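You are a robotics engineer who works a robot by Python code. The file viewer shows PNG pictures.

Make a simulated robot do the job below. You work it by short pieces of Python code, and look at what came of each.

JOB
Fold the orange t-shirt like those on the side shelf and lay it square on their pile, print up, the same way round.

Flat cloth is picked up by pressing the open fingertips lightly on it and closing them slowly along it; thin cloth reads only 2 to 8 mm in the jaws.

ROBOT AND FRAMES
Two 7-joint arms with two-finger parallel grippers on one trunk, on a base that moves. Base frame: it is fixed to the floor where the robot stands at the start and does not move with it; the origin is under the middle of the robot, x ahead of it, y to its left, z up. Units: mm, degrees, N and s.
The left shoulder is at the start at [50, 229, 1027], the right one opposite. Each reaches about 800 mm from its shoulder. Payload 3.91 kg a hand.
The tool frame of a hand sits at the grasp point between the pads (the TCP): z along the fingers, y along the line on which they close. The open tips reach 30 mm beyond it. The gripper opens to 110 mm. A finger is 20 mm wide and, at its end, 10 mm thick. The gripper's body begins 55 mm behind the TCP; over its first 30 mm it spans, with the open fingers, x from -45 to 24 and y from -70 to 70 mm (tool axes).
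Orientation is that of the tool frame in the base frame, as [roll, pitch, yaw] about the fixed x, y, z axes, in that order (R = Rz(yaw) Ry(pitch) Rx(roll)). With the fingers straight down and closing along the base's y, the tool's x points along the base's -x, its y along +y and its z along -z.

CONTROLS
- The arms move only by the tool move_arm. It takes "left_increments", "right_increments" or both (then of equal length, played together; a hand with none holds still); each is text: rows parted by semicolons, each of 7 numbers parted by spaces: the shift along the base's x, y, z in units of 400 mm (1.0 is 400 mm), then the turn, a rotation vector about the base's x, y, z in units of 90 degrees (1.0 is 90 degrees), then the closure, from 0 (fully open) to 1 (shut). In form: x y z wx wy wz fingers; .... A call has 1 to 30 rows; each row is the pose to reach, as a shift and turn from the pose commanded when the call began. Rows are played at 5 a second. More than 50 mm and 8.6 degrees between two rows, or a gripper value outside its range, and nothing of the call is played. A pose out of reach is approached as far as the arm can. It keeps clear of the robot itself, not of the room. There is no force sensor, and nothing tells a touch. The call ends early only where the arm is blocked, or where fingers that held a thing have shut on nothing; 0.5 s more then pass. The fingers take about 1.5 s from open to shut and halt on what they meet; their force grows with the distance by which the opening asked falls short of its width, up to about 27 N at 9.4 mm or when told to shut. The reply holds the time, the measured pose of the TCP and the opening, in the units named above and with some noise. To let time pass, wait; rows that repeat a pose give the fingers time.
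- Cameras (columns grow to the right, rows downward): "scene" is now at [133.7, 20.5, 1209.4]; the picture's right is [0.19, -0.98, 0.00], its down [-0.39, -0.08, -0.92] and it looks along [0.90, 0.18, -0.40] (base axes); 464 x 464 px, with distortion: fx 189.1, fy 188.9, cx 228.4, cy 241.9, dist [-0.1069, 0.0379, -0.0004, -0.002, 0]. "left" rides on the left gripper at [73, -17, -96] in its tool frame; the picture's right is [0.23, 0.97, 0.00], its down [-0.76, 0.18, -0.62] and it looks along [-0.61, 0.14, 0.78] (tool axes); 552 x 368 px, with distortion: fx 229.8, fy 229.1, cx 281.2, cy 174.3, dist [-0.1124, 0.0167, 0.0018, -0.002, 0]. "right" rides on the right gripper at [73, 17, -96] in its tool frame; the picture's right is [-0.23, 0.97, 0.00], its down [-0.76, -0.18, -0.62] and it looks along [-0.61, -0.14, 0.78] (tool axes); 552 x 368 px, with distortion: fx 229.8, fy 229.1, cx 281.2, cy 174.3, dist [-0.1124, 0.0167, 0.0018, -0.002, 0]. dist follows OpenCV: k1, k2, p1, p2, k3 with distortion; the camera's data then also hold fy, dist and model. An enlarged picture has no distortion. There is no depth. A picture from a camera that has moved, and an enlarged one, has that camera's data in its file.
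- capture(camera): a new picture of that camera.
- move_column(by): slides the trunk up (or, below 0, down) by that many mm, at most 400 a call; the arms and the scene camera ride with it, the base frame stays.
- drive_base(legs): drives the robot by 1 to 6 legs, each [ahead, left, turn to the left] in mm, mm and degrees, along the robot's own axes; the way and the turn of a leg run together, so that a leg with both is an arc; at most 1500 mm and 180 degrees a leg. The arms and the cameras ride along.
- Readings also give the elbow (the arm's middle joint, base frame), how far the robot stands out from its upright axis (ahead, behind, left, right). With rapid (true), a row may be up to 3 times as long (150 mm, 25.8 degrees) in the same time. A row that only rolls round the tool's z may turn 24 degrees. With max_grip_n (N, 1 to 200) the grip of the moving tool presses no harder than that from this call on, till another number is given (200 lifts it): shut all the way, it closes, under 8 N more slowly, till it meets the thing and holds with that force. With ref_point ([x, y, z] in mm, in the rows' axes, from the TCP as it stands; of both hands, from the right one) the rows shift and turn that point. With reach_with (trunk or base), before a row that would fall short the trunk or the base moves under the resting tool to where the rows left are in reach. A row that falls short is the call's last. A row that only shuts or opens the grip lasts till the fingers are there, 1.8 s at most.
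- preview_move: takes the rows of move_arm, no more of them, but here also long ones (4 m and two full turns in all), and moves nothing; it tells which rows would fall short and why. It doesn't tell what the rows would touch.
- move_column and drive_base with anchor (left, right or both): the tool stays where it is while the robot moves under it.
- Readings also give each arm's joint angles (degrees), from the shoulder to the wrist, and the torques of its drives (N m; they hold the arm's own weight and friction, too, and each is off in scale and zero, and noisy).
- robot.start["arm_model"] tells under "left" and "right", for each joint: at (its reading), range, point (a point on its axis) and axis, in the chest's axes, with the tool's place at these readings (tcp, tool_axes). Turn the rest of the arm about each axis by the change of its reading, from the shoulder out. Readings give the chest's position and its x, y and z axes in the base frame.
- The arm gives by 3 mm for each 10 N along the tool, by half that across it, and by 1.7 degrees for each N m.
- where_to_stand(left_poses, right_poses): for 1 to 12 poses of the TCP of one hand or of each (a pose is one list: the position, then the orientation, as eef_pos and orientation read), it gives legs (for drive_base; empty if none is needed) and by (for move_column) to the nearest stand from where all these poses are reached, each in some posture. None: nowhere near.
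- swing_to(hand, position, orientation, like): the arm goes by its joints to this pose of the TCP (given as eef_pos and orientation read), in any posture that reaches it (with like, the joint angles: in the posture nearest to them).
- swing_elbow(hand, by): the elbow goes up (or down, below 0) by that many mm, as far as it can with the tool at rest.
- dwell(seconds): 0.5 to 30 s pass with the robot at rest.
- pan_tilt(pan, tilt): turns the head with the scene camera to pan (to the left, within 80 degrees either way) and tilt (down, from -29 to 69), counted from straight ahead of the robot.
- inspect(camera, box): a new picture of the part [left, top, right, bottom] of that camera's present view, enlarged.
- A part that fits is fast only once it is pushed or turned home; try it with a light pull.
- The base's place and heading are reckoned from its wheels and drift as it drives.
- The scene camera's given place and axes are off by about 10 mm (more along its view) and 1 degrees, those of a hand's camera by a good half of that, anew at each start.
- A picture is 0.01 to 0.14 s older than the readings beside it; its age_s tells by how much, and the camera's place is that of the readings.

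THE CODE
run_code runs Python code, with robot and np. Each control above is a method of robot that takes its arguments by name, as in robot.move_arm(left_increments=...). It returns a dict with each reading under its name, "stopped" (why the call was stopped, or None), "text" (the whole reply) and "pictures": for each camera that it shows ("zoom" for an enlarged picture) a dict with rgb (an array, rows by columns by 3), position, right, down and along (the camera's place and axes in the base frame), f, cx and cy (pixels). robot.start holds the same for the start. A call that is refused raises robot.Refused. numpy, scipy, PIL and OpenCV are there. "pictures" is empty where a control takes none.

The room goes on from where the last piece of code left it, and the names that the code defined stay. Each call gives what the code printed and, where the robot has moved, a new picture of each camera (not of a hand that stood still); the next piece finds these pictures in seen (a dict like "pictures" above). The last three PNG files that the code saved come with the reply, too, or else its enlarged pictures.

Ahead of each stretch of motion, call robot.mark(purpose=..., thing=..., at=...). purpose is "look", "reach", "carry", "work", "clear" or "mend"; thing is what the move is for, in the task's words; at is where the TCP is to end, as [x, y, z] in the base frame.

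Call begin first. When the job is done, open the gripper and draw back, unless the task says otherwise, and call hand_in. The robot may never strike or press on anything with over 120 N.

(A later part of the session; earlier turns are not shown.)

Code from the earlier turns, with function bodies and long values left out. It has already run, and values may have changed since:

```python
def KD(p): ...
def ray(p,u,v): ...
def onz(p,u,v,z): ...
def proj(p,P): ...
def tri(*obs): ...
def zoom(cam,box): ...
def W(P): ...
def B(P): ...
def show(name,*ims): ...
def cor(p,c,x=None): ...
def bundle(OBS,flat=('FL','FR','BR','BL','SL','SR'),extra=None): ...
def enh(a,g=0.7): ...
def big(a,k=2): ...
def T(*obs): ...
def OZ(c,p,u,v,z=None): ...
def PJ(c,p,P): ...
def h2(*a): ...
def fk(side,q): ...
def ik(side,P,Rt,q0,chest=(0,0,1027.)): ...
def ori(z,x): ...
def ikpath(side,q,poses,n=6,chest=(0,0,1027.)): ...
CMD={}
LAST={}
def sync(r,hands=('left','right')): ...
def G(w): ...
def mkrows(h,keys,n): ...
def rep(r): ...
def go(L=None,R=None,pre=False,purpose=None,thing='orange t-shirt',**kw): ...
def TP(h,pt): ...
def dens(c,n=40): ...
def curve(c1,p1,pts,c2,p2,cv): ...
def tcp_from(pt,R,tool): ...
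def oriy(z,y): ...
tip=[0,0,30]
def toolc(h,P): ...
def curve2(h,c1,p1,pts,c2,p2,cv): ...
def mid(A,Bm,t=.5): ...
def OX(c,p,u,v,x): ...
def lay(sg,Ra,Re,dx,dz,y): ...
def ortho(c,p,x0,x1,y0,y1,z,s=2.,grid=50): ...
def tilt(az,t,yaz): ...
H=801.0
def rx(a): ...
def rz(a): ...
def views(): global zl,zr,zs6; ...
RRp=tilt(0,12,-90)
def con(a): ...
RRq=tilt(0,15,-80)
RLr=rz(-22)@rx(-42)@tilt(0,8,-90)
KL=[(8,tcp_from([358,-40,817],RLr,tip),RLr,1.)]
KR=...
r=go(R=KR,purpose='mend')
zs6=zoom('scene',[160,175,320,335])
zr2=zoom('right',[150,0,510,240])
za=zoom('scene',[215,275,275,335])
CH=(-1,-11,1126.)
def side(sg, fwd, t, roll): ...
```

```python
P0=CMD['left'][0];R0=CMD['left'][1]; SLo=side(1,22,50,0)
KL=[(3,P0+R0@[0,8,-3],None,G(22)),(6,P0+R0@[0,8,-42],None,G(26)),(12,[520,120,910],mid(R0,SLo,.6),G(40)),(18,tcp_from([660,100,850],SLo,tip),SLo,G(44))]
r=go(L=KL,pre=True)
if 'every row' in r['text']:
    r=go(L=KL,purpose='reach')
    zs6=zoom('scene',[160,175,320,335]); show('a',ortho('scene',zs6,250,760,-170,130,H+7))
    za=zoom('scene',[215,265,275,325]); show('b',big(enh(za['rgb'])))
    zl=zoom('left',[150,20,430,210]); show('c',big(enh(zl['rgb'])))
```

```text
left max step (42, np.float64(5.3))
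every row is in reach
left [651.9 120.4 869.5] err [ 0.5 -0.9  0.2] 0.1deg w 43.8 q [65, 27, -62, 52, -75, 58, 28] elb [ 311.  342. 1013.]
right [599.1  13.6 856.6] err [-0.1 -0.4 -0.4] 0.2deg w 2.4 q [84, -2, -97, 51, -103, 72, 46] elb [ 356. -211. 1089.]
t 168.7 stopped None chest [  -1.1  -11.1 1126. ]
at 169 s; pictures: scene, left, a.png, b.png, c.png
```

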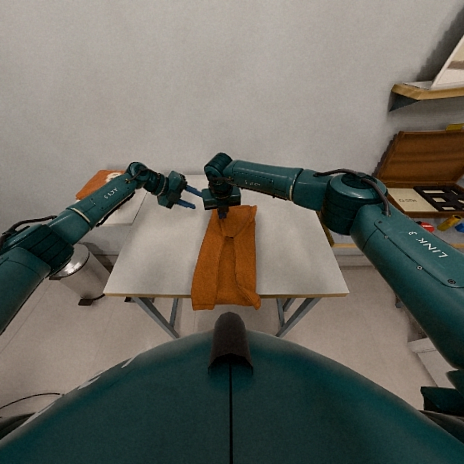

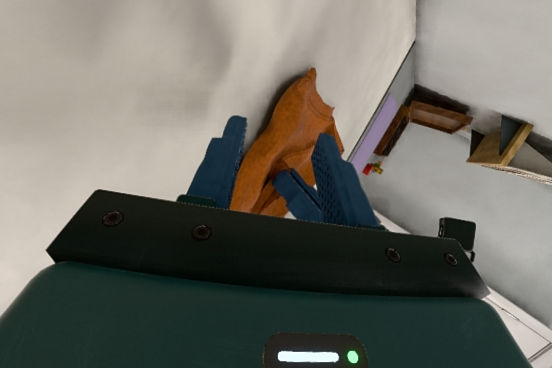

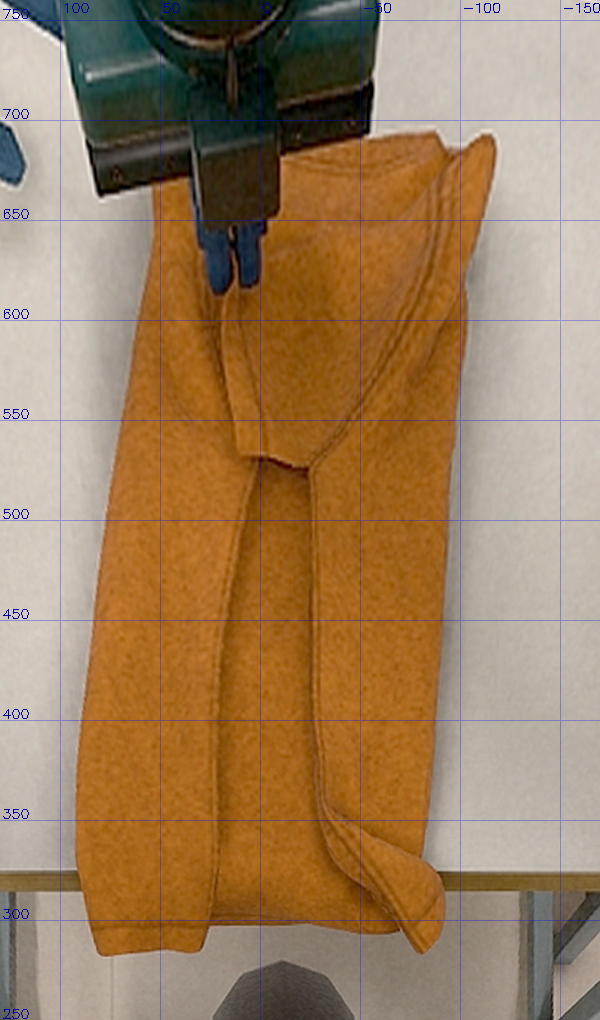

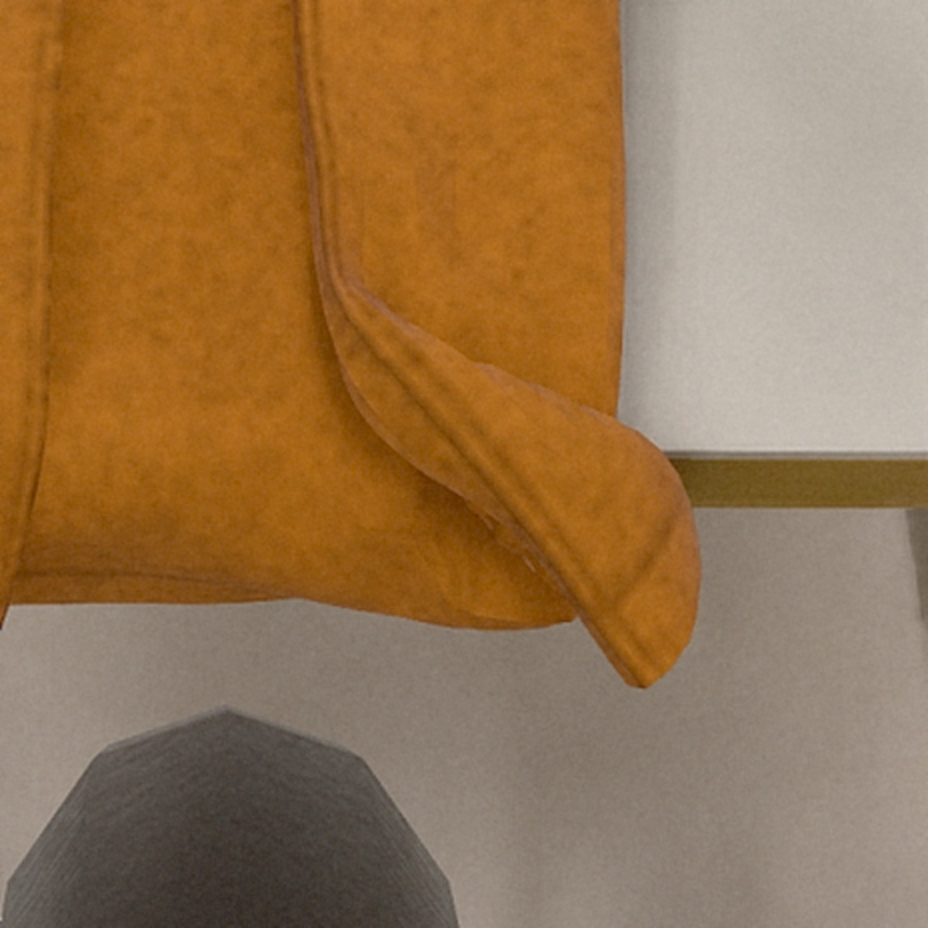

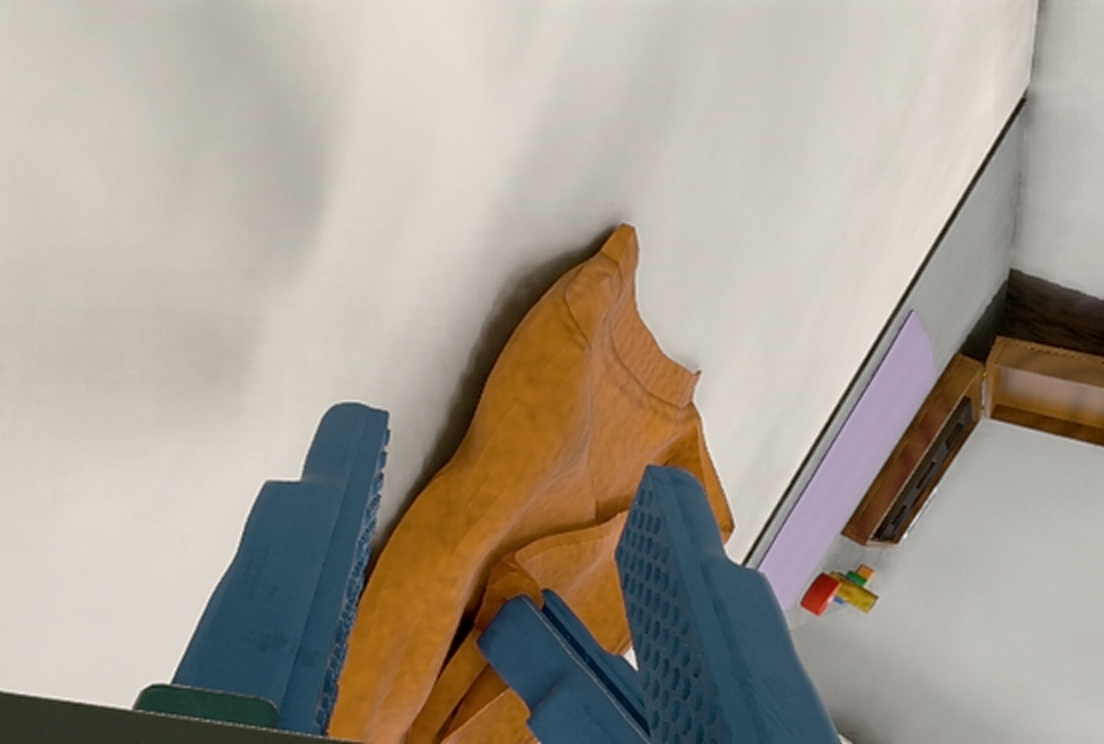

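```python
P0=CMD['right'][0];R0=CMD['right'][1]; RA=tilt(0,3,-60)
KR=[(3,P0+[0,9,-2],None,G(24)),(6,P0+[-8,16,36],None,G(28)),(12,[450,-45,915],mid(R0,RA,.6),G(36)),(18,tcp_from([305,-80,858],RA,tip),RA,G(40))]
r=go(R=KR,pre=True)
if 'every row' in r['text']:
    r=go(R=KR,purpose='reach')
    zs6=zoom('scene',[160,175,320,335]); show('a',ortho('scene',zs6,250,760,-170,130,H+7))
    zr=zoom('right',[170,30,400,200]); show('c',big(enh(zr['rgb'])))
```

```text
right max step (34, np.float64(3.1))
every row is in reach
left [651.6 120.5 869.1] err [ 0.2 -0.8 -0.2] 0.1deg w 43.8 q [65, 27, -62, 52, -75, 58, 28] elb [ 310.  342. 1013.]
right [302.8 -80.8 887.8] err [-0.6 -0.8 -0.2] 0.1deg w 39.2 q [88, 30, -99, 130, -101, 84, 71] elb [ 327. -378. 1113.]
t 172.6 stopped None chest [  -1.4  -11.3 1126.6]
at 173 s; pictures: scene, right, a.png, c.png
```

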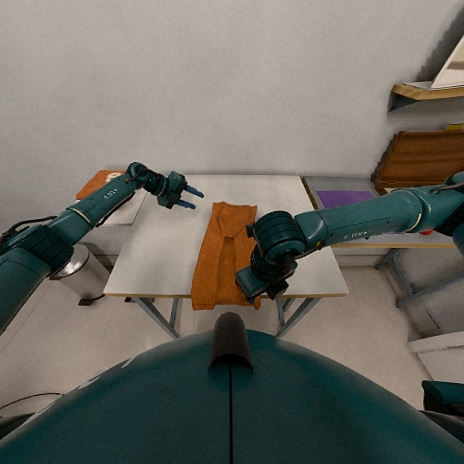

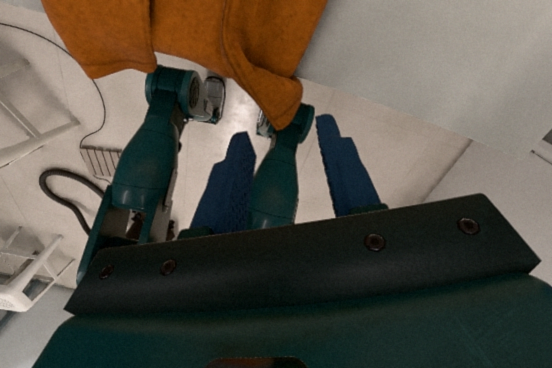

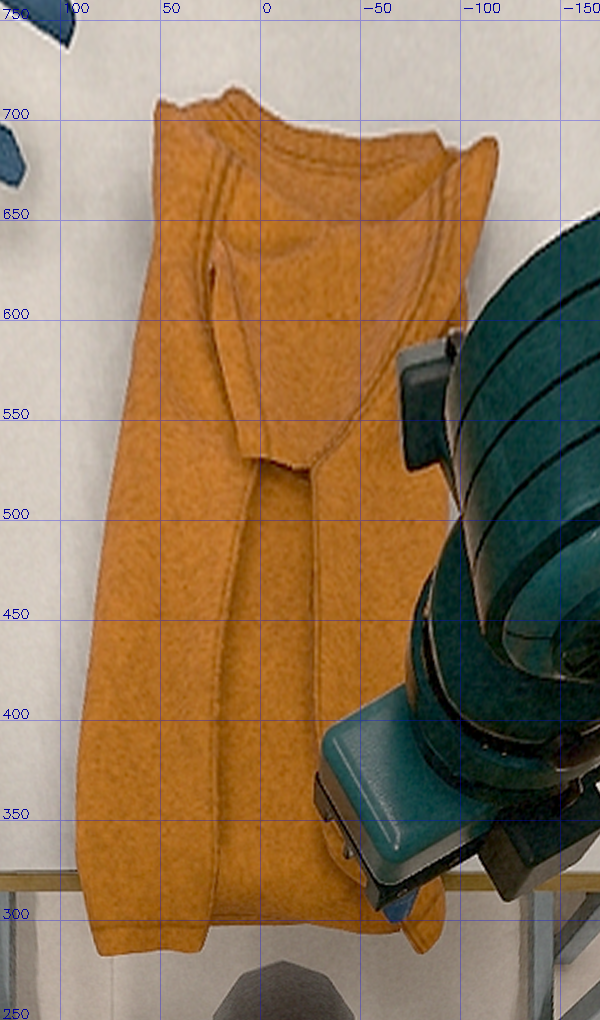

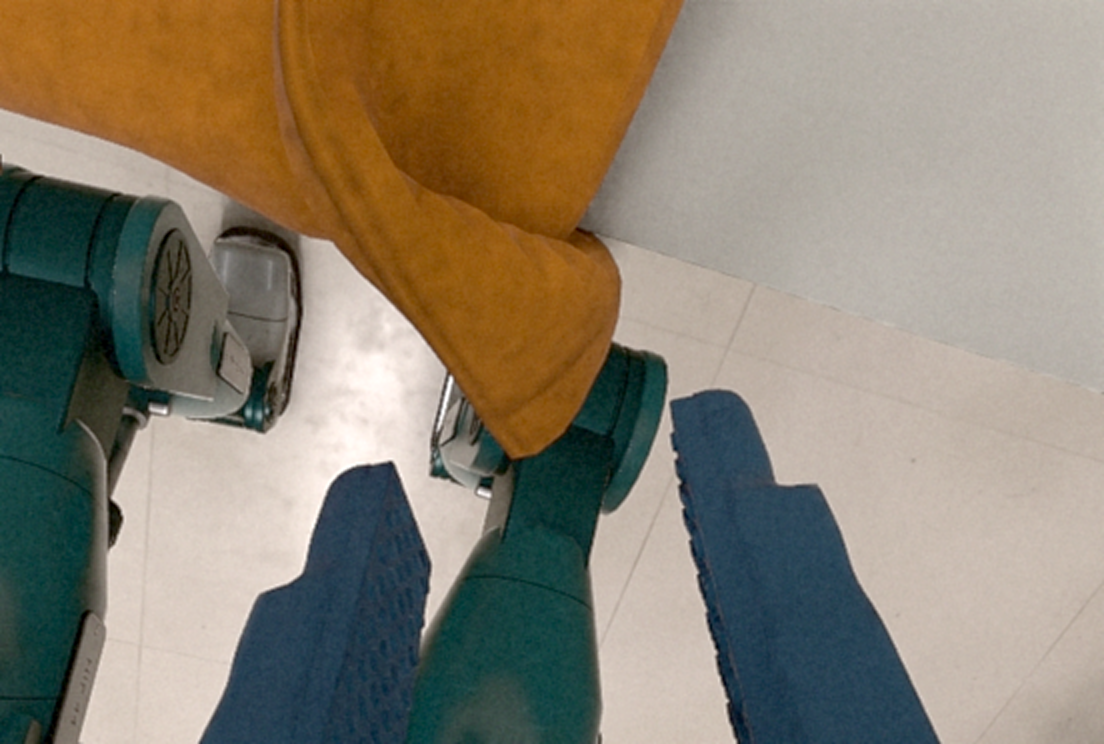

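```python
print('corner',T(('scene',za,*h2(642,687)),('right',zr,*h2(516,458))))
print('stitch@seam',T(('scene',za,*h2(603,622)),('right',zr,*h2(497,418))))
print('hem bulge',T(('scene',za,*h2(697,530)),('right',zr,*h2(618,268))))
print('kink',T(('scene',za,*h2(340,285)),('right',zr,*h2(300,40))))
print('left flap corner',T(('scene',zs6,*PJ('scene',zs6,[283,78,808])[0]),('right',seen['right'],92,78)))
```

```text
corner (array([283.8, -81.8, 805.7]), [0.5, 0.5])
stitch@seam (array([293. , -75.4, 810.2]), [0.3, 0.3])
hem bulge (array([320.1, -95.7, 783.2]), [1.8, 1.8])
kink (array([346.9, -32.3, 825.9]), [0.6, 0.6])
left flap corner (array([286.6,  79. , 795. ]), [1.6, 1.6])
at 173 s; pictures: none, as the robot has not moved
```

```python
KR=[(5,tcp_from([296,-80,792],RA,tip),RA,G(40)),(6,None,None,1.)]
r=go(R=KR,purpose='reach')
RA2=rx(-22)@tilt(0,3,-97)
KR=[(4,tcp_from([294,-62,812],mid(RA,RA2,.3),tip),mid(RA,RA2,.3),1.),(11,tcp_from([288,-20,800],RA2,tip),RA2,1.)]
r=go(R=KR,pre=True)
if 'every row' in r['text'] and LAST['right_grip_width']>1:
    r=go(R=KR,purpose='work')
    zs6=zoom('scene',[160,175,320,335]); show('a',ortho('scene',zs6,250,760,-170,130,H+7))
    zr=zoom('right',[130,10,430,220]); show('c',big(enh(zr['rgb'])))
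```

```text
left [651.6 120.7 869.1] err [ 0.2 -0.6 -0.2] 0.1deg w 43.8 q [65, 27, -62, 52, -75, 58, 28] elb [ 310.  342. 1012.]
right [294.2 -80.7 821.6] err [-0.2 -0.7 -0.4] 0.1deg w 3.2 q [81, 28, -107, 127, -112, 79, 72] elb [ 326. -370. 1077.]
t 174.9 stopped None chest [  -1.2  -11.3 1125.8]
right max step (9, np.float64(5.2))
every row is in reach
left [651.6 120.6 869.4] err [ 0.2 -0.7  0.1] 0.1deg w 43.8 q [65, 27, -62, 52, -75, 58, 28] elb [ 310.  342. 1013.]
right [286.6  -9.5 827.7] err [ 0.2 -0.7 -0.1] 0.1deg w 3.2 q [82, 0, -107, 106, -98, 98, 116] elb [ 355. -219. 1078.]
t 178.1 stopped None chest [  -1.6  -11.2 1127.1]
at 178 s; pictures: scene, right, a.png, c.png
```

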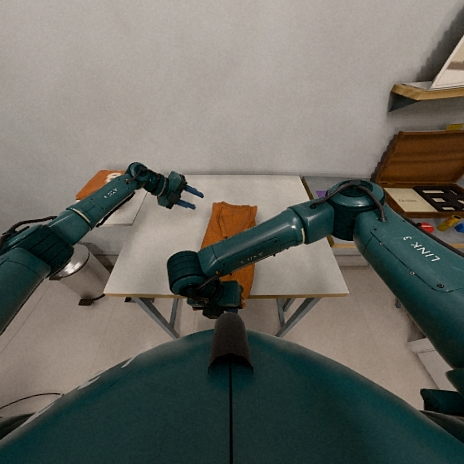

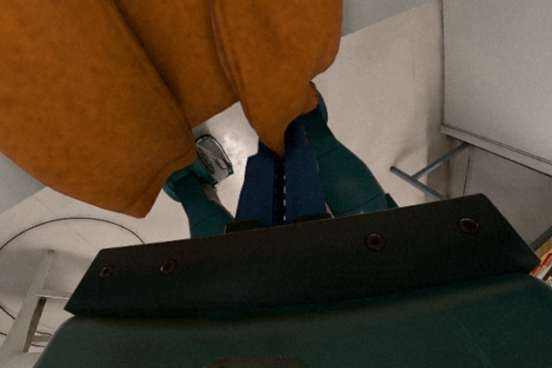

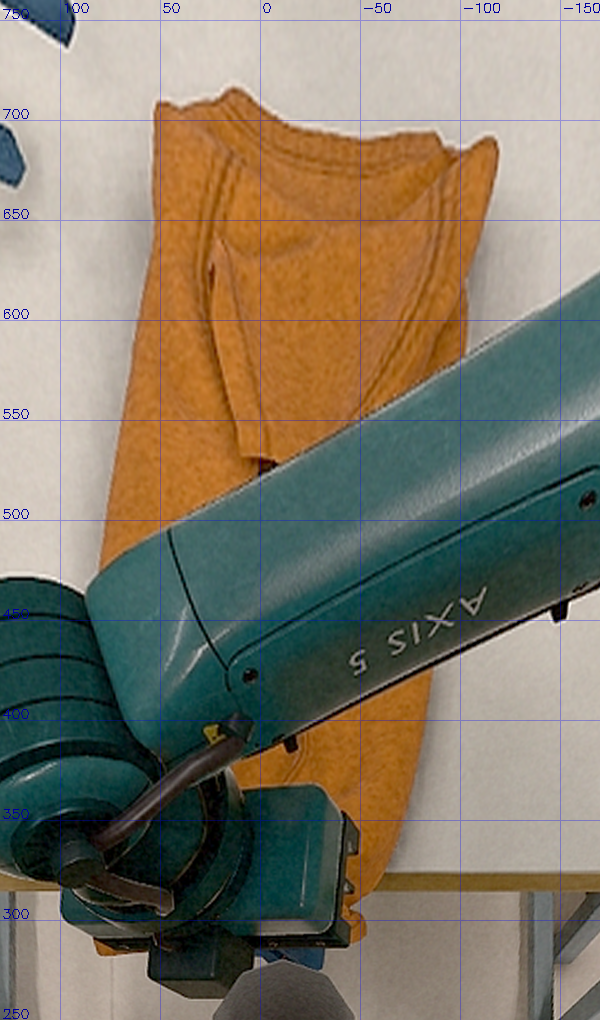

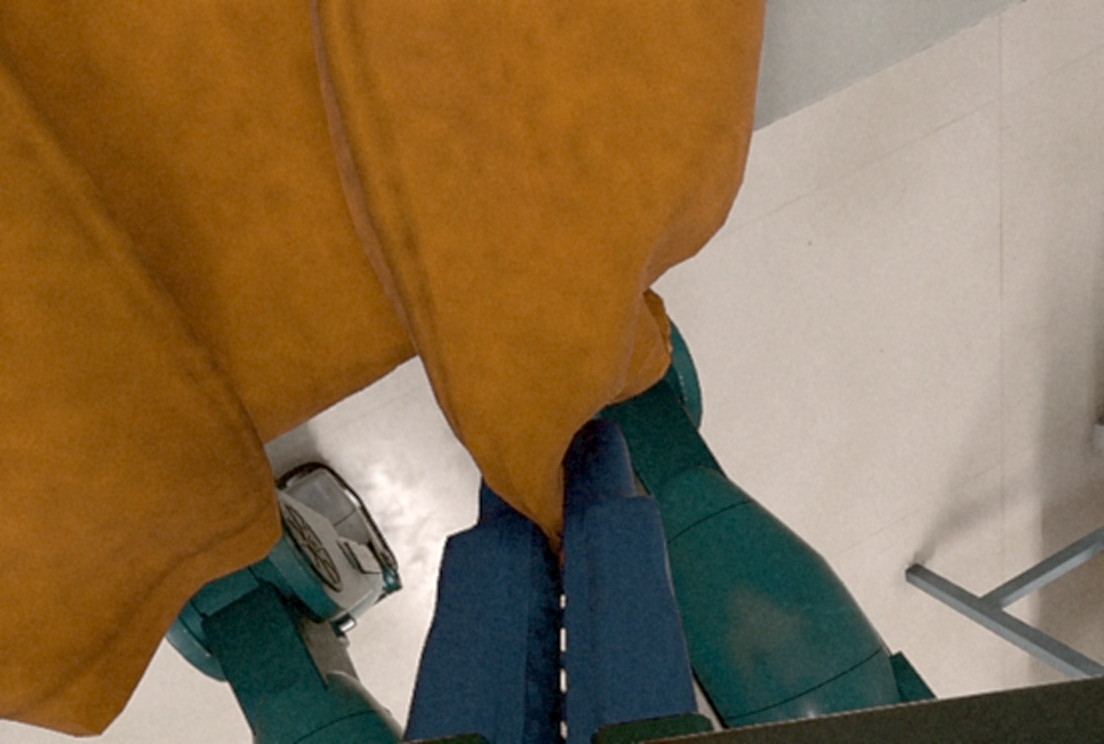

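```python
SRo=side(-1,12,50,0)
KR=[(3,tcp_from([285,-36,801],RA2,tip),RA2,1.),(6,tcp_from([283,-36,803],RA2,tip),RA2,G(26)),(9,tcp_from([278,-30,850],RA2,tip),mid(RA2,SRo,.08),G(30)),(16,[450,-130,915],mid(RA2,SRo,.62),G(40)),(23,tcp_from([628,-152,850],SRo,tip),SRo,G(44))]
r=go(R=KR,pre=True)
if 'every row' in r['text']:
    r=go(R=KR,purpose='reach')
    zs6=zoom('scene',[160,175,320,335]); show('a',ortho('scene',zs6,250,760,-170,130,H+7))
    za=zoom('scene',[200,185,275,260]); zr=zoom('right',[130,10,430,220]); zl=zoom('left',[150,20,430,210]); show('b',big(enh(za['rgb'])));show('c',big(enh(zr['rgb'])))
```

```text
right max step (39, np.float64(6.5))
every row is in reach
left [651.6 120.7 869.1] err [ 0.2 -0.6 -0.2] 0.1deg w 43.8 q [65, 27, -62, 52, -75, 58, 28] elb [ 310.  342. 1013.]
right [ 623.1 -175.1  868.3] err [-0.1 -0.6 -1. ] 0.2deg w 42.8 q [68, 32, -70, 52, -62, 64, 15] elb [ 304. -388. 1028.]
t 188.2 stopped None chest [  -1.3  -11.3 1126.4]
at 188 s; pictures: scene, right, a.png, b.png, c.png
```

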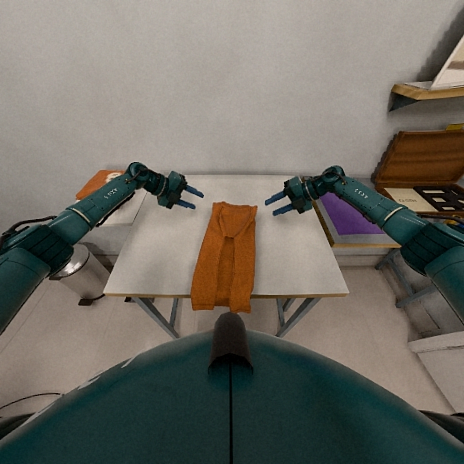

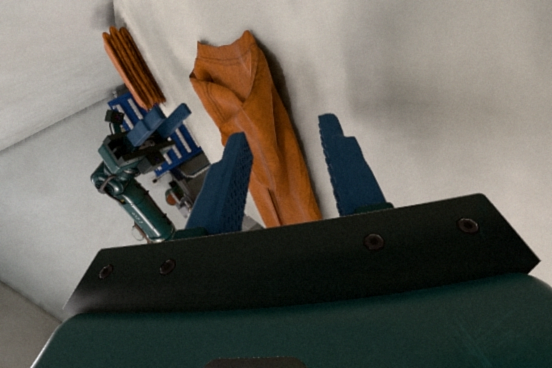

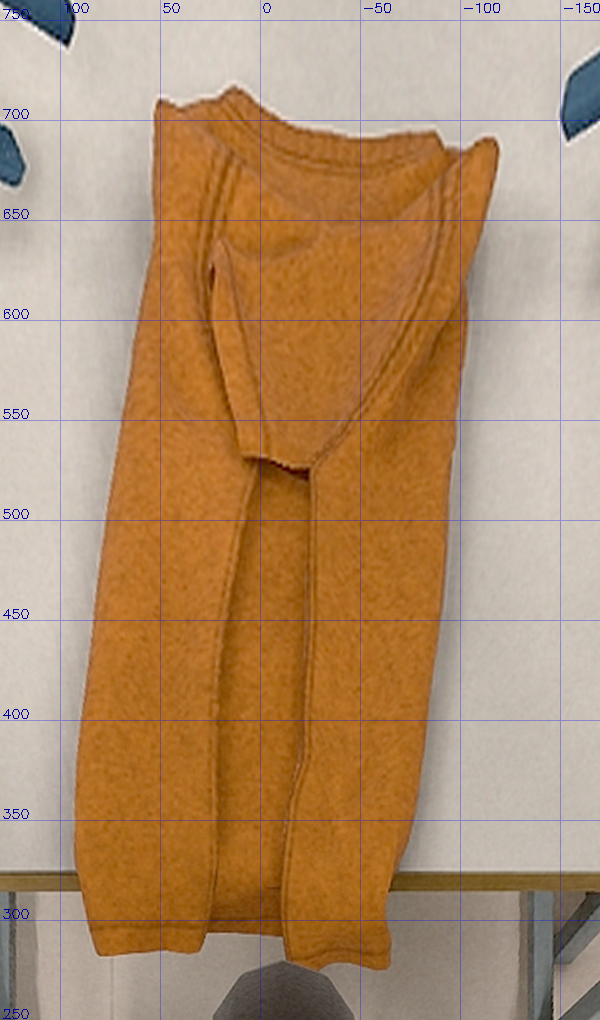

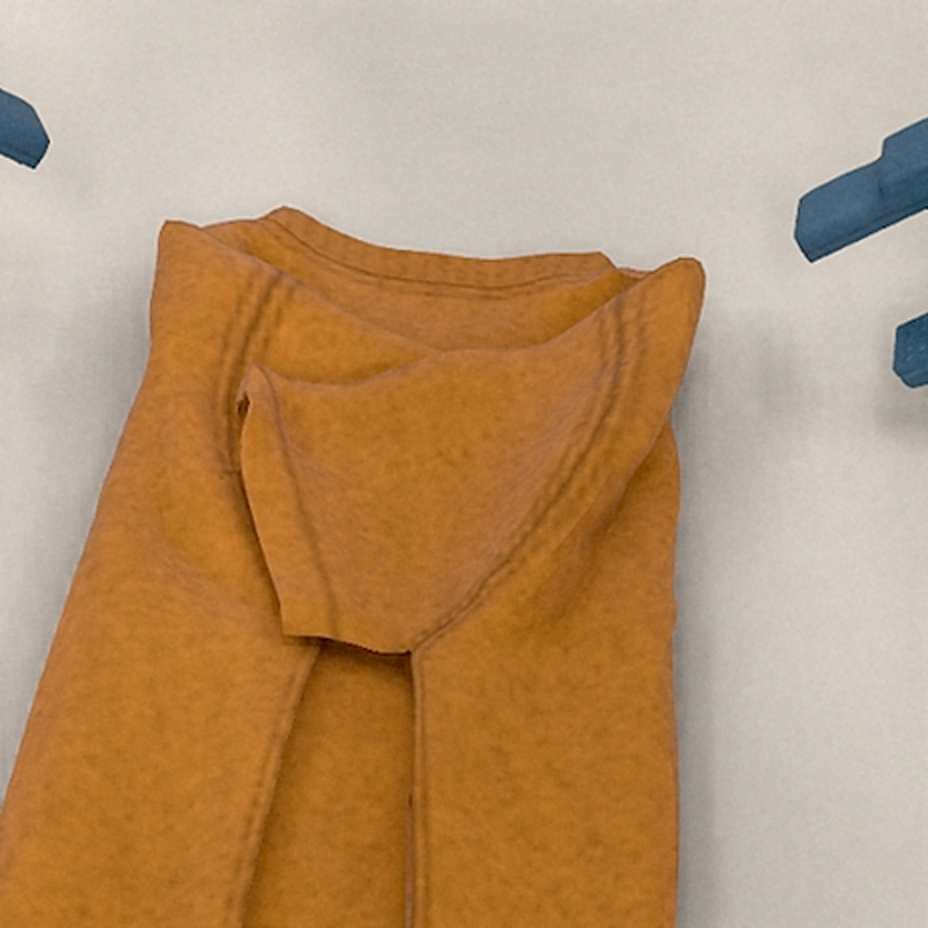

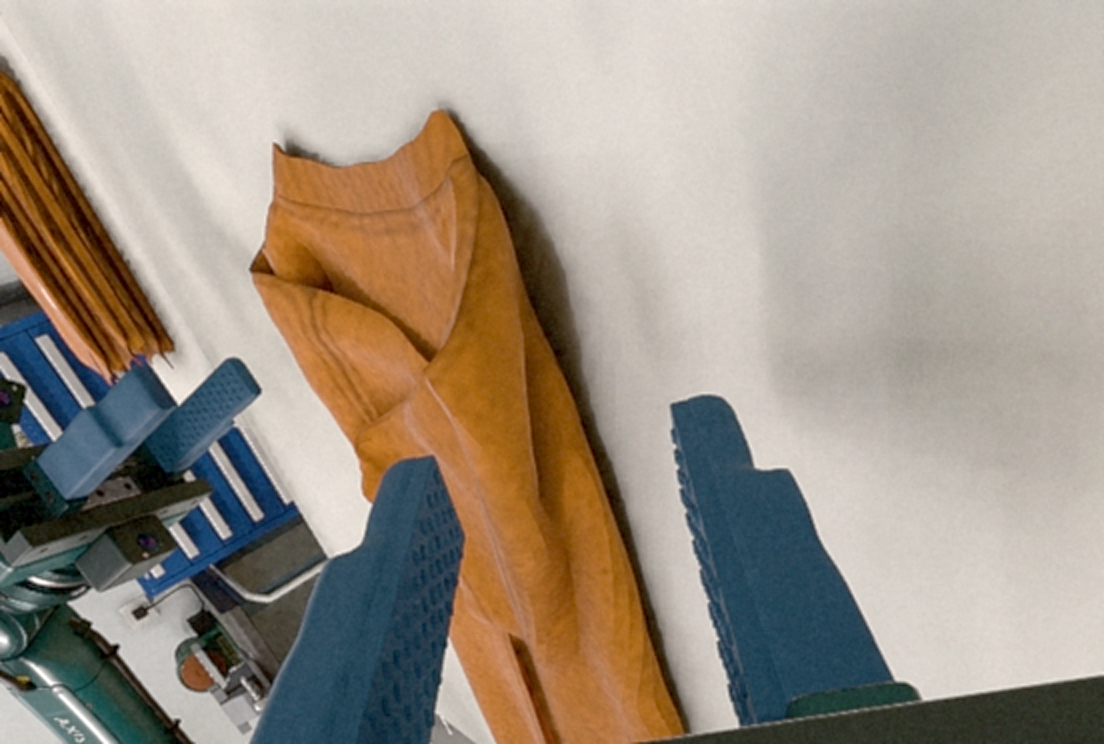

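```python
print('R apex',T(('scene',za,*h2(690,260)),('right',zr,*h2(481,178))))
print('R neck',T(('scene',za,*h2(600,253)),('right',zr,*h2(440,111))))
print('L apex',T(('scene',za,*h2(166,222)),('right',zr,*h2(251,269))),T(('scene',za,*h2(166,222)),('left',zl,*h2(566,292))))
print('L neck',T(('scene',za,*h2(285,208)),('left',zl,*h2(628,224))),T(('scene',za,*h2(285,208)),('right',zr,*h2(276,145))))
print('R ridge');curve2('right','right',zr,[(505,230),(520,290),(526,370),(535,470)],'scene',za,[(705,275),(698,330),(680,390),(655,450),(620,510),(570,560)])
for h,c in(('left',0),('right',0)):
    w=LAST[h+'_grip_width']/2; print(h,2*PJ('scene',za,TP(h,[[-10,w,30],[-10,-w,30]])))
zl2=zoom('left',[220,50,350,200]); show('c',big(enh(zl2['rgb'])))
```

```text
R apex (array([ 679.5, -113.6,  817.5]), [0.9, 0.9])
R neck (array([697. , -88.1, 805.7]), [0.7, 0.7])
L apex (array([687.7,  48.9, 826.5]), [1.8, 1.8]) (array([697.9,  49.6, 816.2]), [0.0, 0.0])
L neck (array([722.6,  12.7, 802.5]), [0.1, 0.1]) (array([717. ,  12.8, 808.6]), [1.4, 1.4])
R ridge
(505, 230) [ 668.9 -117.3  819.5] [0.2, 0.2] [33.  -5.2 81.9]
(520, 290) [ 656.5 -115.2  820.5] [0.2, 0.2] [20.4 -5.6 80.9]
(526, 370) [ 639.3 -111.9  824.8] [0.0, 0.0] [ 2.9 -8.6 77.9]
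(535, 470) [ 614.3 -105.3  829.7] [0.0, 0.0] [-23.  -13.1  75.8]
left [[ 33.5 173.9]
 [-46.4 288.3]]
right [[891.2 360.9]
 [813.  257.7]]
at 188 s; pictures: c.png
```

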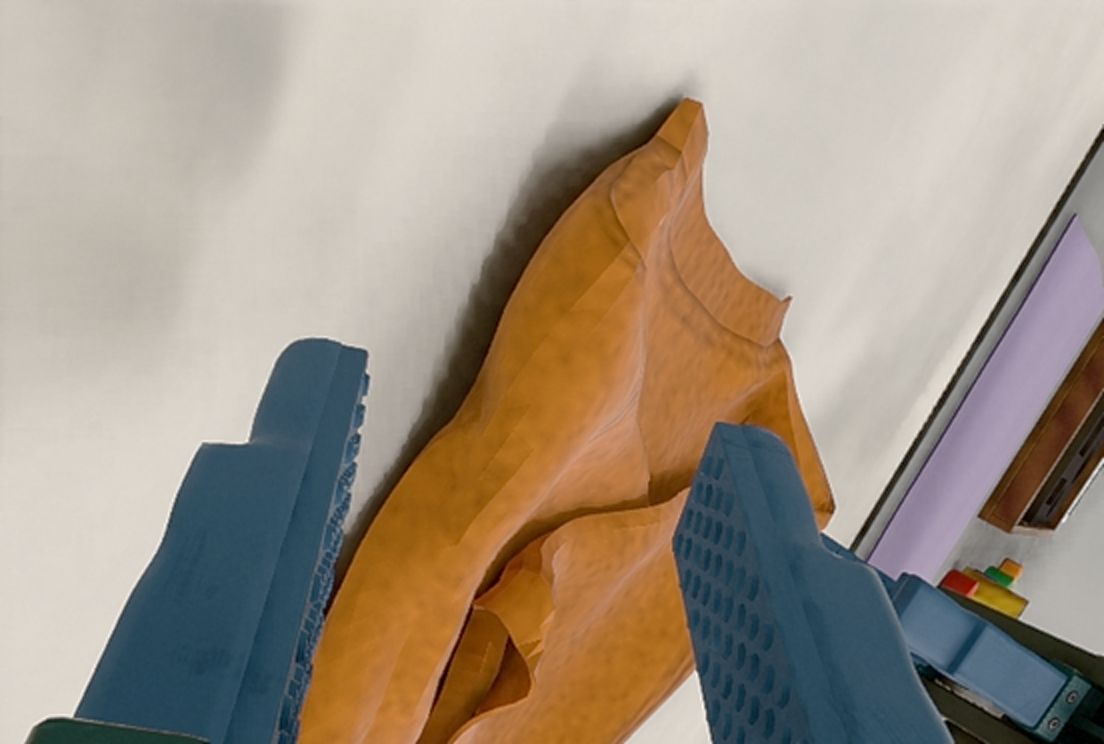

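```python
loL=np.array([0,-22,30.]); loR=np.array([0,21.5,30.])
gL=np.array([676,38,810.]); gR=np.array([658,-100,811.])
dL=np.array([-.25,1,0]); dR=np.array([-.1,-1,0])
KL=[(4,tcp_from(gL+dL*30+[0,0,3],SLo,loL),None,None),(9,tcp_from(gL,SLo,loL),None,None)]
KR=[(4,tcp_from(gR+dR*30+[0,0,3],SRo,loR),None,None),(9,tcp_from(gR,SRo,loR),None,None)]
r=go(L=KL,R=KR,pre=True)
if 'every row' in r['text']:
    r=go(L=KL,R=KR,purpose='reach')
    za=zoom('scene',[195,180,275,260]); zr=zoom('right',[190,60,380,200]); zl=zoom('left',[190,60,380,200]); show('a',big(enh(za['rgb'])));show('b',big(enh(zl['rgb'])));show('c',big(enh(zr['rgb'])))
```

```text
left max step (15, np.float64(0.0))
right max step (15, np.float64(0.0))
every row is in reach
left [672.4  45.3 846.4] err [-0.3 -0.9  0.3] 0.1deg w 43.8 q [67, 12, -64, 36, -76, 54, 25] elb [ 334.  266. 1013.]
right [ 655.9 -109.7  846.7] err [-0.2 -0.8 -0.1] 0.1deg w 42.8 q [70, 16, -70, 31, -62, 64, 10] elb [ 335. -306. 1027.]
t 190.4 stopped None chest [  -1.5  -11.4 1126.4]
at 190 s; pictures: scene, right, left, a.png, b.png, c.png
```

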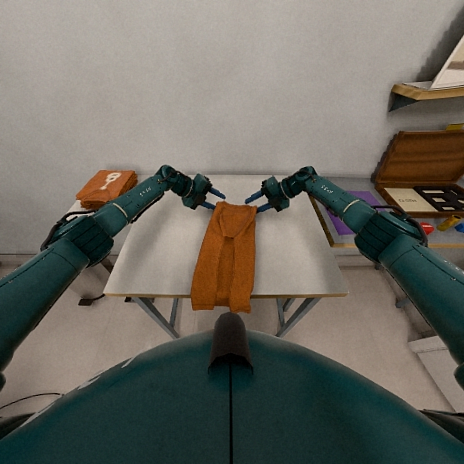

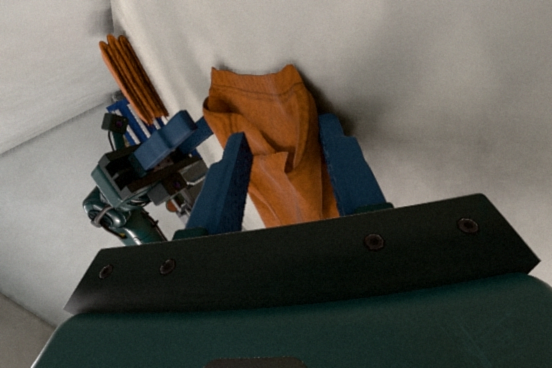

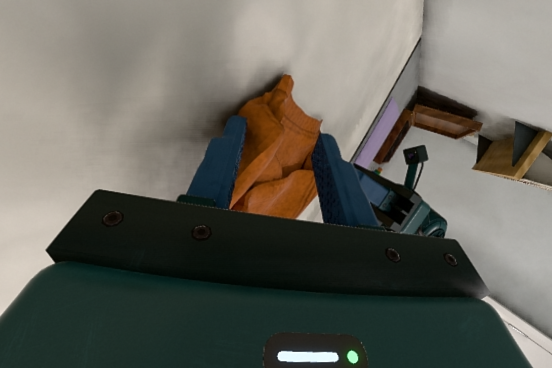

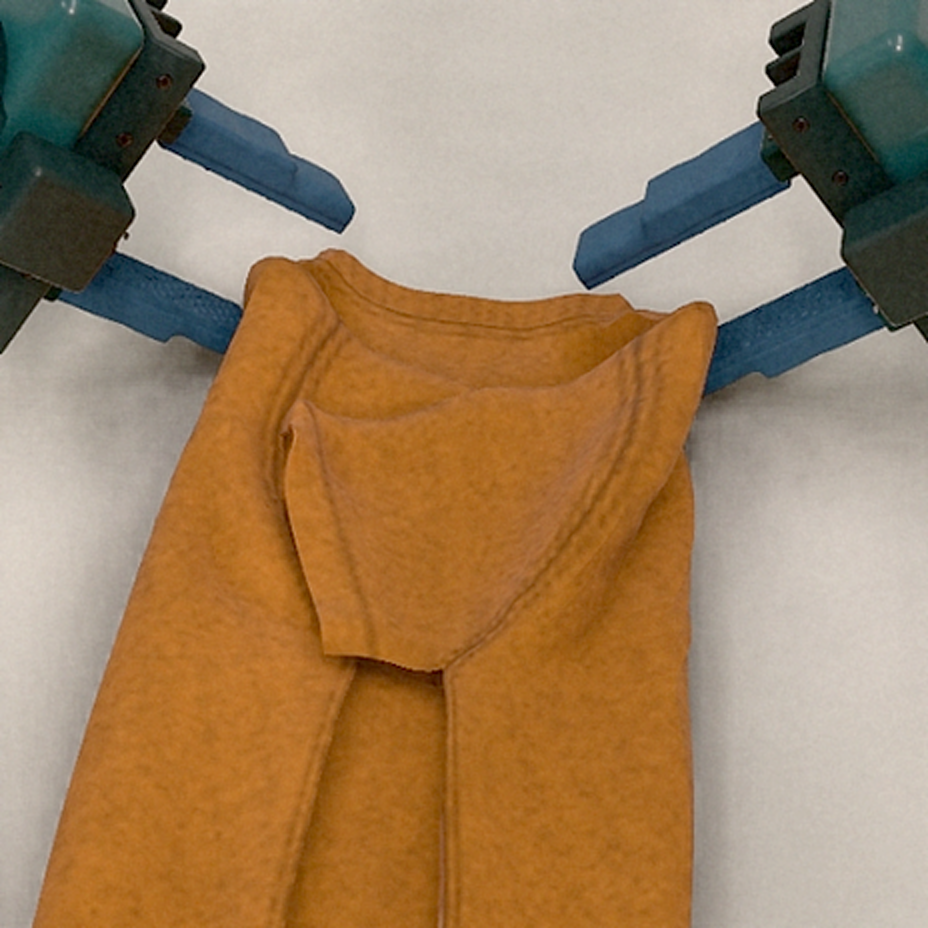

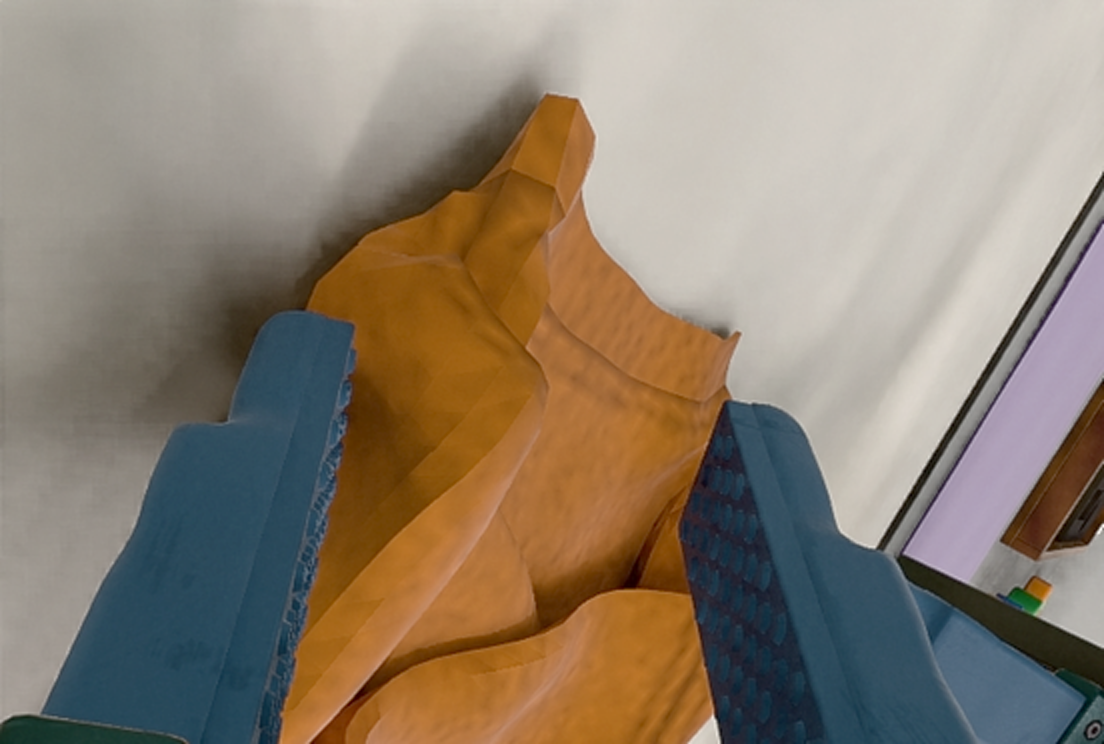

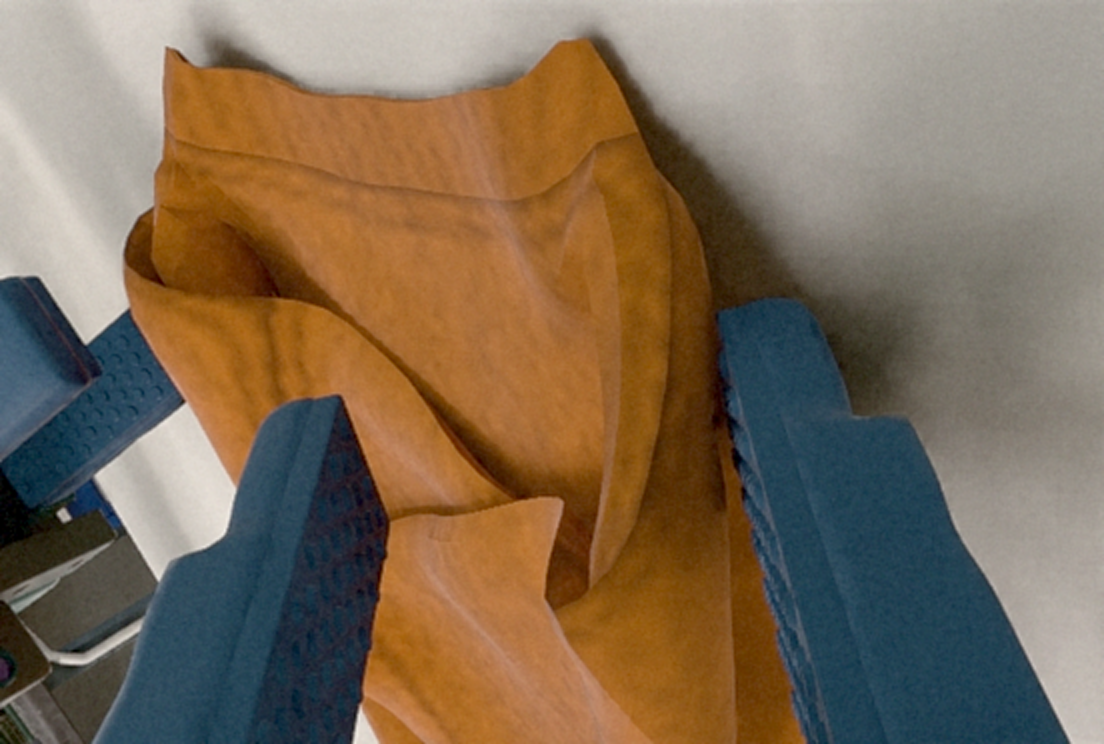

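```python
X,e=T(('scene',za,*h2(262,259)),('left',zl,*h2(540,372)));print(X,e,toolc('left',X))
curve2('left','left',zl,[(525,440),(480,520),(400,630)],'scene',za,[(262,259),(252,300),(240,340),(220,390),(195,440)])
X,e=T(('scene',za,*h2(700,302)),('right',zr,*h2(600,570)));print(X,e,toolc('right',X))
curve2('right','right',zr,[(600,590),(680,620),(730,700)],'scene',za,[(700,302),(716,320),(708,380),(690,430)])
```

```text
[689.1  31.4 829.5] [2.6, 2.6] [10.3 -0.5 25.6]
(525, 440) [682.3  31.6 833.3] [1.2, 1.2] [ 4.1  0.5 21. ]
(480, 520) [672.1  32.8 834.4] [0.0, 0.0] [-4.9 -1.8 16.5]
(400, 630) [655.4  35.4 832.7] [0.2, 0.2] [-19.4  -8.6  11. ]
[ 651.5 -107.5  839.6] [0.1, 0.1] [-4.8  4.6  5.5]
(600, 590) [ 649.6 -107.6  840.5] [0.1, 0.1] [-6.6  4.2  4.5]
(680, 620) [ 643.2 -111.9  835.2] [0.1, 0.1] [-12.   11.8   3.7]
(730, 700) [ 627.6 -108.9  830.5] [0.1, 0.1] [-27.9  15.6   6.5]
at 190 s; pictures: none, as the robot has not moved
```

```python
PL=CMD['left'][0];PR=CMD['right'][0]
KL=[(4,PL+SLo@[0,-5,7],None,G(14)),(5,PL+SLo@[0,-6,8],None,1.),(7,None,None,1.)]
KR=[(4,PR+SRo@[0,9,0],None,G(14)),(5,PR+SRo@[0,11,0],None,1.),(7,None,None,1.)]
r=go(L=KL,R=KR,purpose='reach')
print(TP('left',tip),TP('right',tip))
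za=zoom('scene',[195,180,275,260]); zr=zoom('right',[190,60,380,200]); zl=zoom('left',[190,60,380,200]); show('a',big(enh(za['rgb'])));show('b',big(enh(zl['rgb'])));show('c',big(enh(zr['rgb'])))
```

```text
left [673.3  43.4 836.5] err [-0.2 -0.7  0.1] 0.2deg w 4.8 q [66, 11, -63, 33, -75, 54, 23] elb [ 334.  258. 1011.]
right [ 654.2 -116.3  837.6] err [-0.4 -0.4 -0.7] 0.1deg w 2.8 q [69, 16, -70, 30, -62, 64, 8] elb [ 334. -307. 1023.]
t 191.9 stopped None chest [  -1.3  -11.4 1126.4]
[681.9  22.1 817.1] [659.  -93.8 818.3]
at 192 s; pictures: scene, right, left, a.png, b.png, c.png
```

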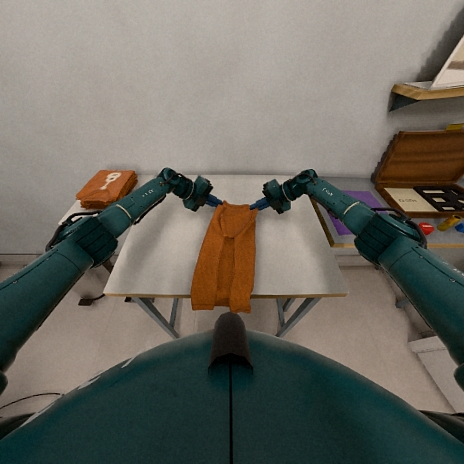

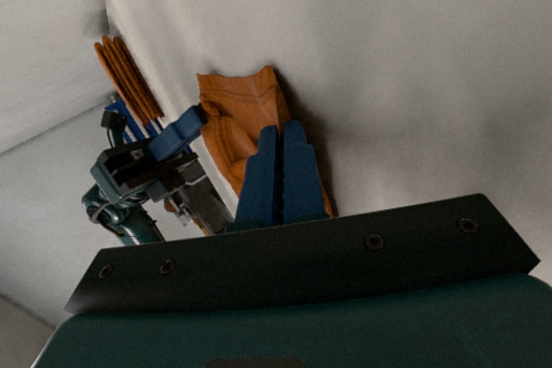

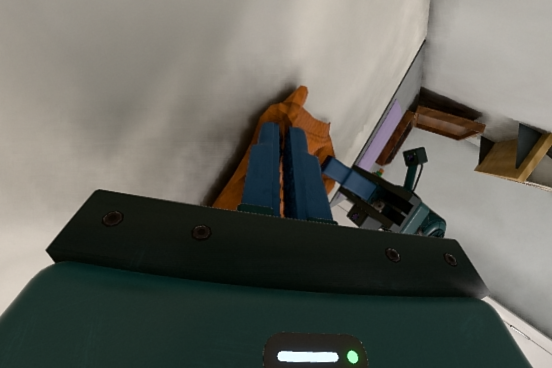

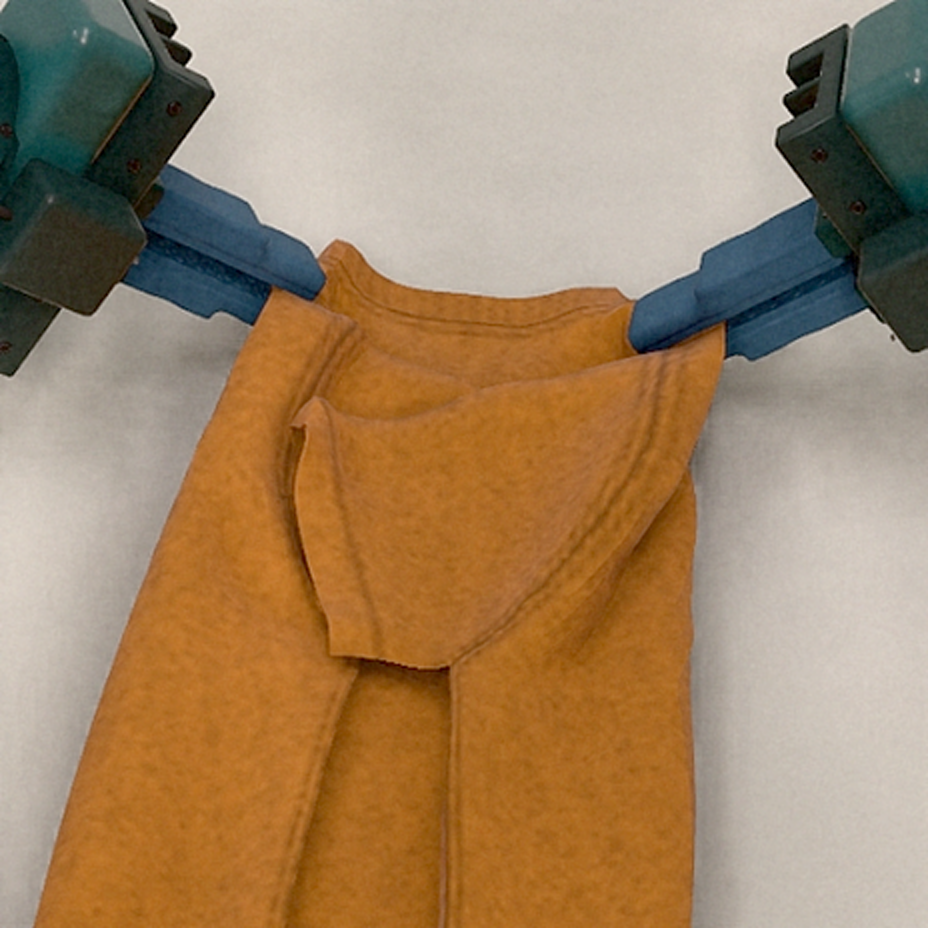

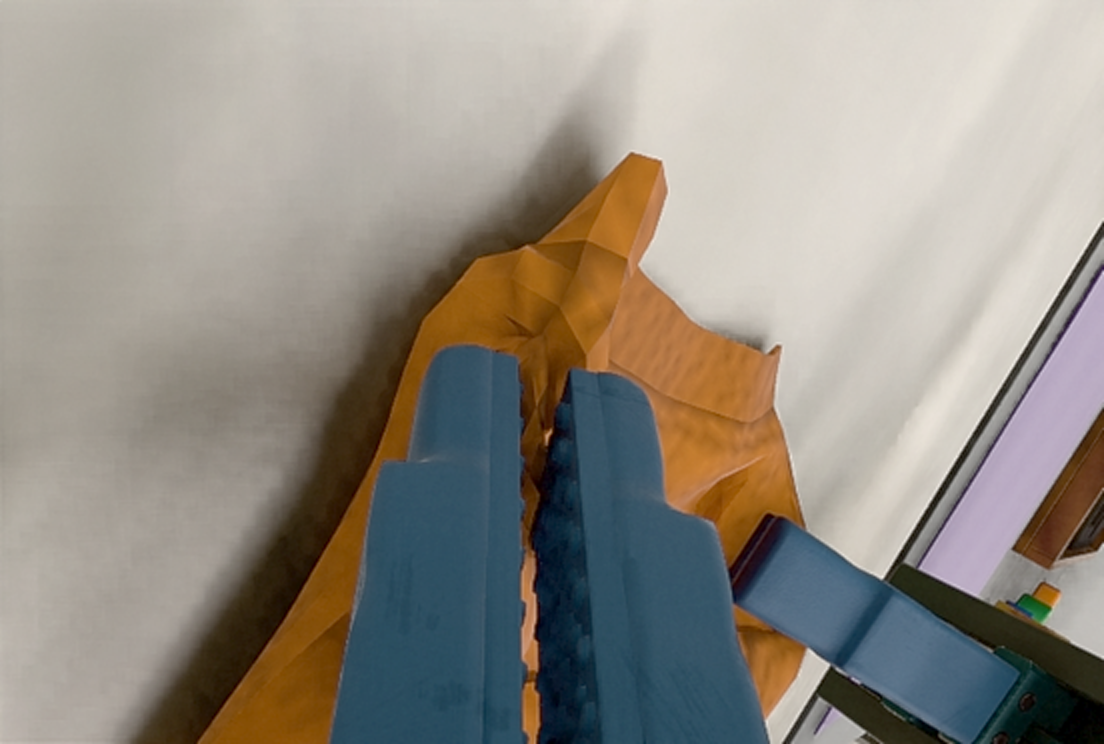

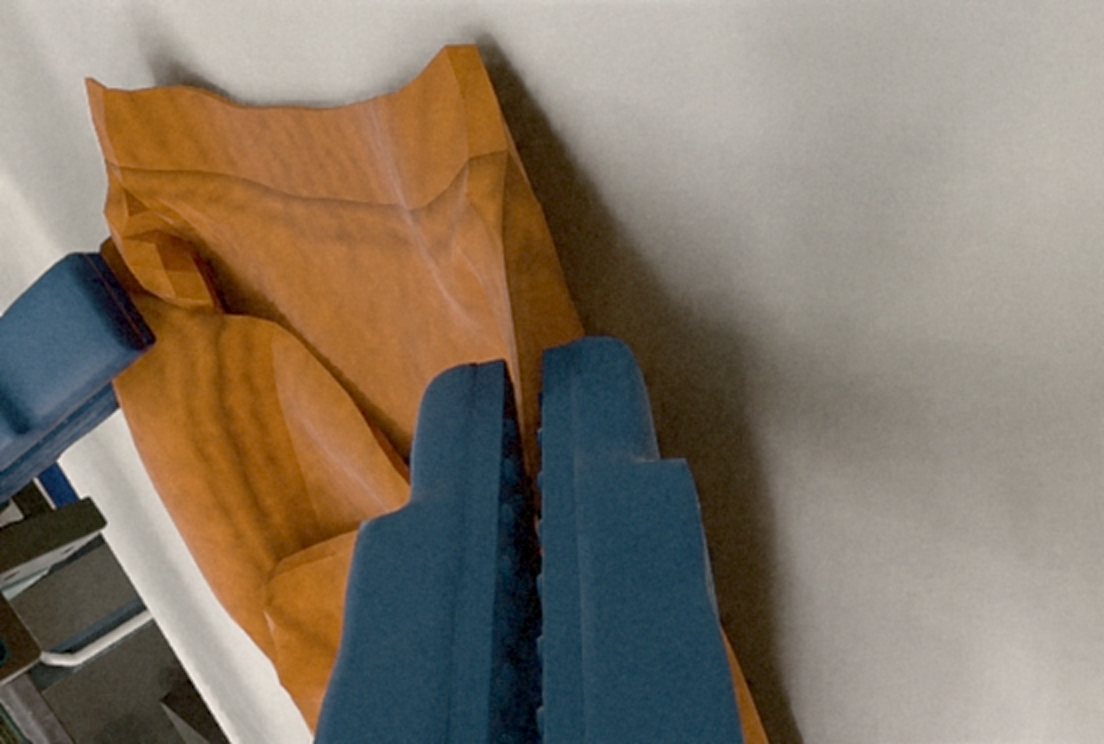

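```python
SL1=side(1,36,55,0); SR1=side(-1,28,55,0)
KL=[(4,tcp_from([694,48,828],mid(SLo,SL1),tip),mid(SLo,SL1),1.),(9,tcp_from([705,78,832],SL1,tip),SL1,1.)]
KR=[(4,tcp_from([684,-80,829],mid(SRo,SR1),tip),mid(SRo,SR1),1.),(9,tcp_from([706,-56,833],SR1,tip),SR1,1.)]
r=go(L=KL,R=KR,pre=True)
if 'every row' in r['text']:
    r=go(L=KL,R=KR,purpose='work')
    zs6=zoom('scene',[160,165,320,325]); show('a',ortho('scene',zs6,250,800,-150,150,H+7))
    za=zoom('scene',[180,175,270,265]); show('b',big(enh(za['rgb'])))
```

```text
left max step (8, np.float64(2.2))
right max step (8, np.float64(2.4))
every row is in reach
left [690.3  96.5 849.2] err [-0.3 -1.4 -0. ] 0.2deg w 4.8 q [63, 22, -63, 47, -78, 42, 37] elb [315. 314. 999.]
right [694.5 -78.  849.9] err [-0.  -0.3 -0.3] 0.2deg w 2.8 q [68, 12, -70, 32, -63, 47, 21] elb [ 337. -288. 1020.]
t 194.2 stopped None chest [  -1.3  -11.4 1126.4]
at 195 s; pictures: scene, right, left, a.png, b.png
```

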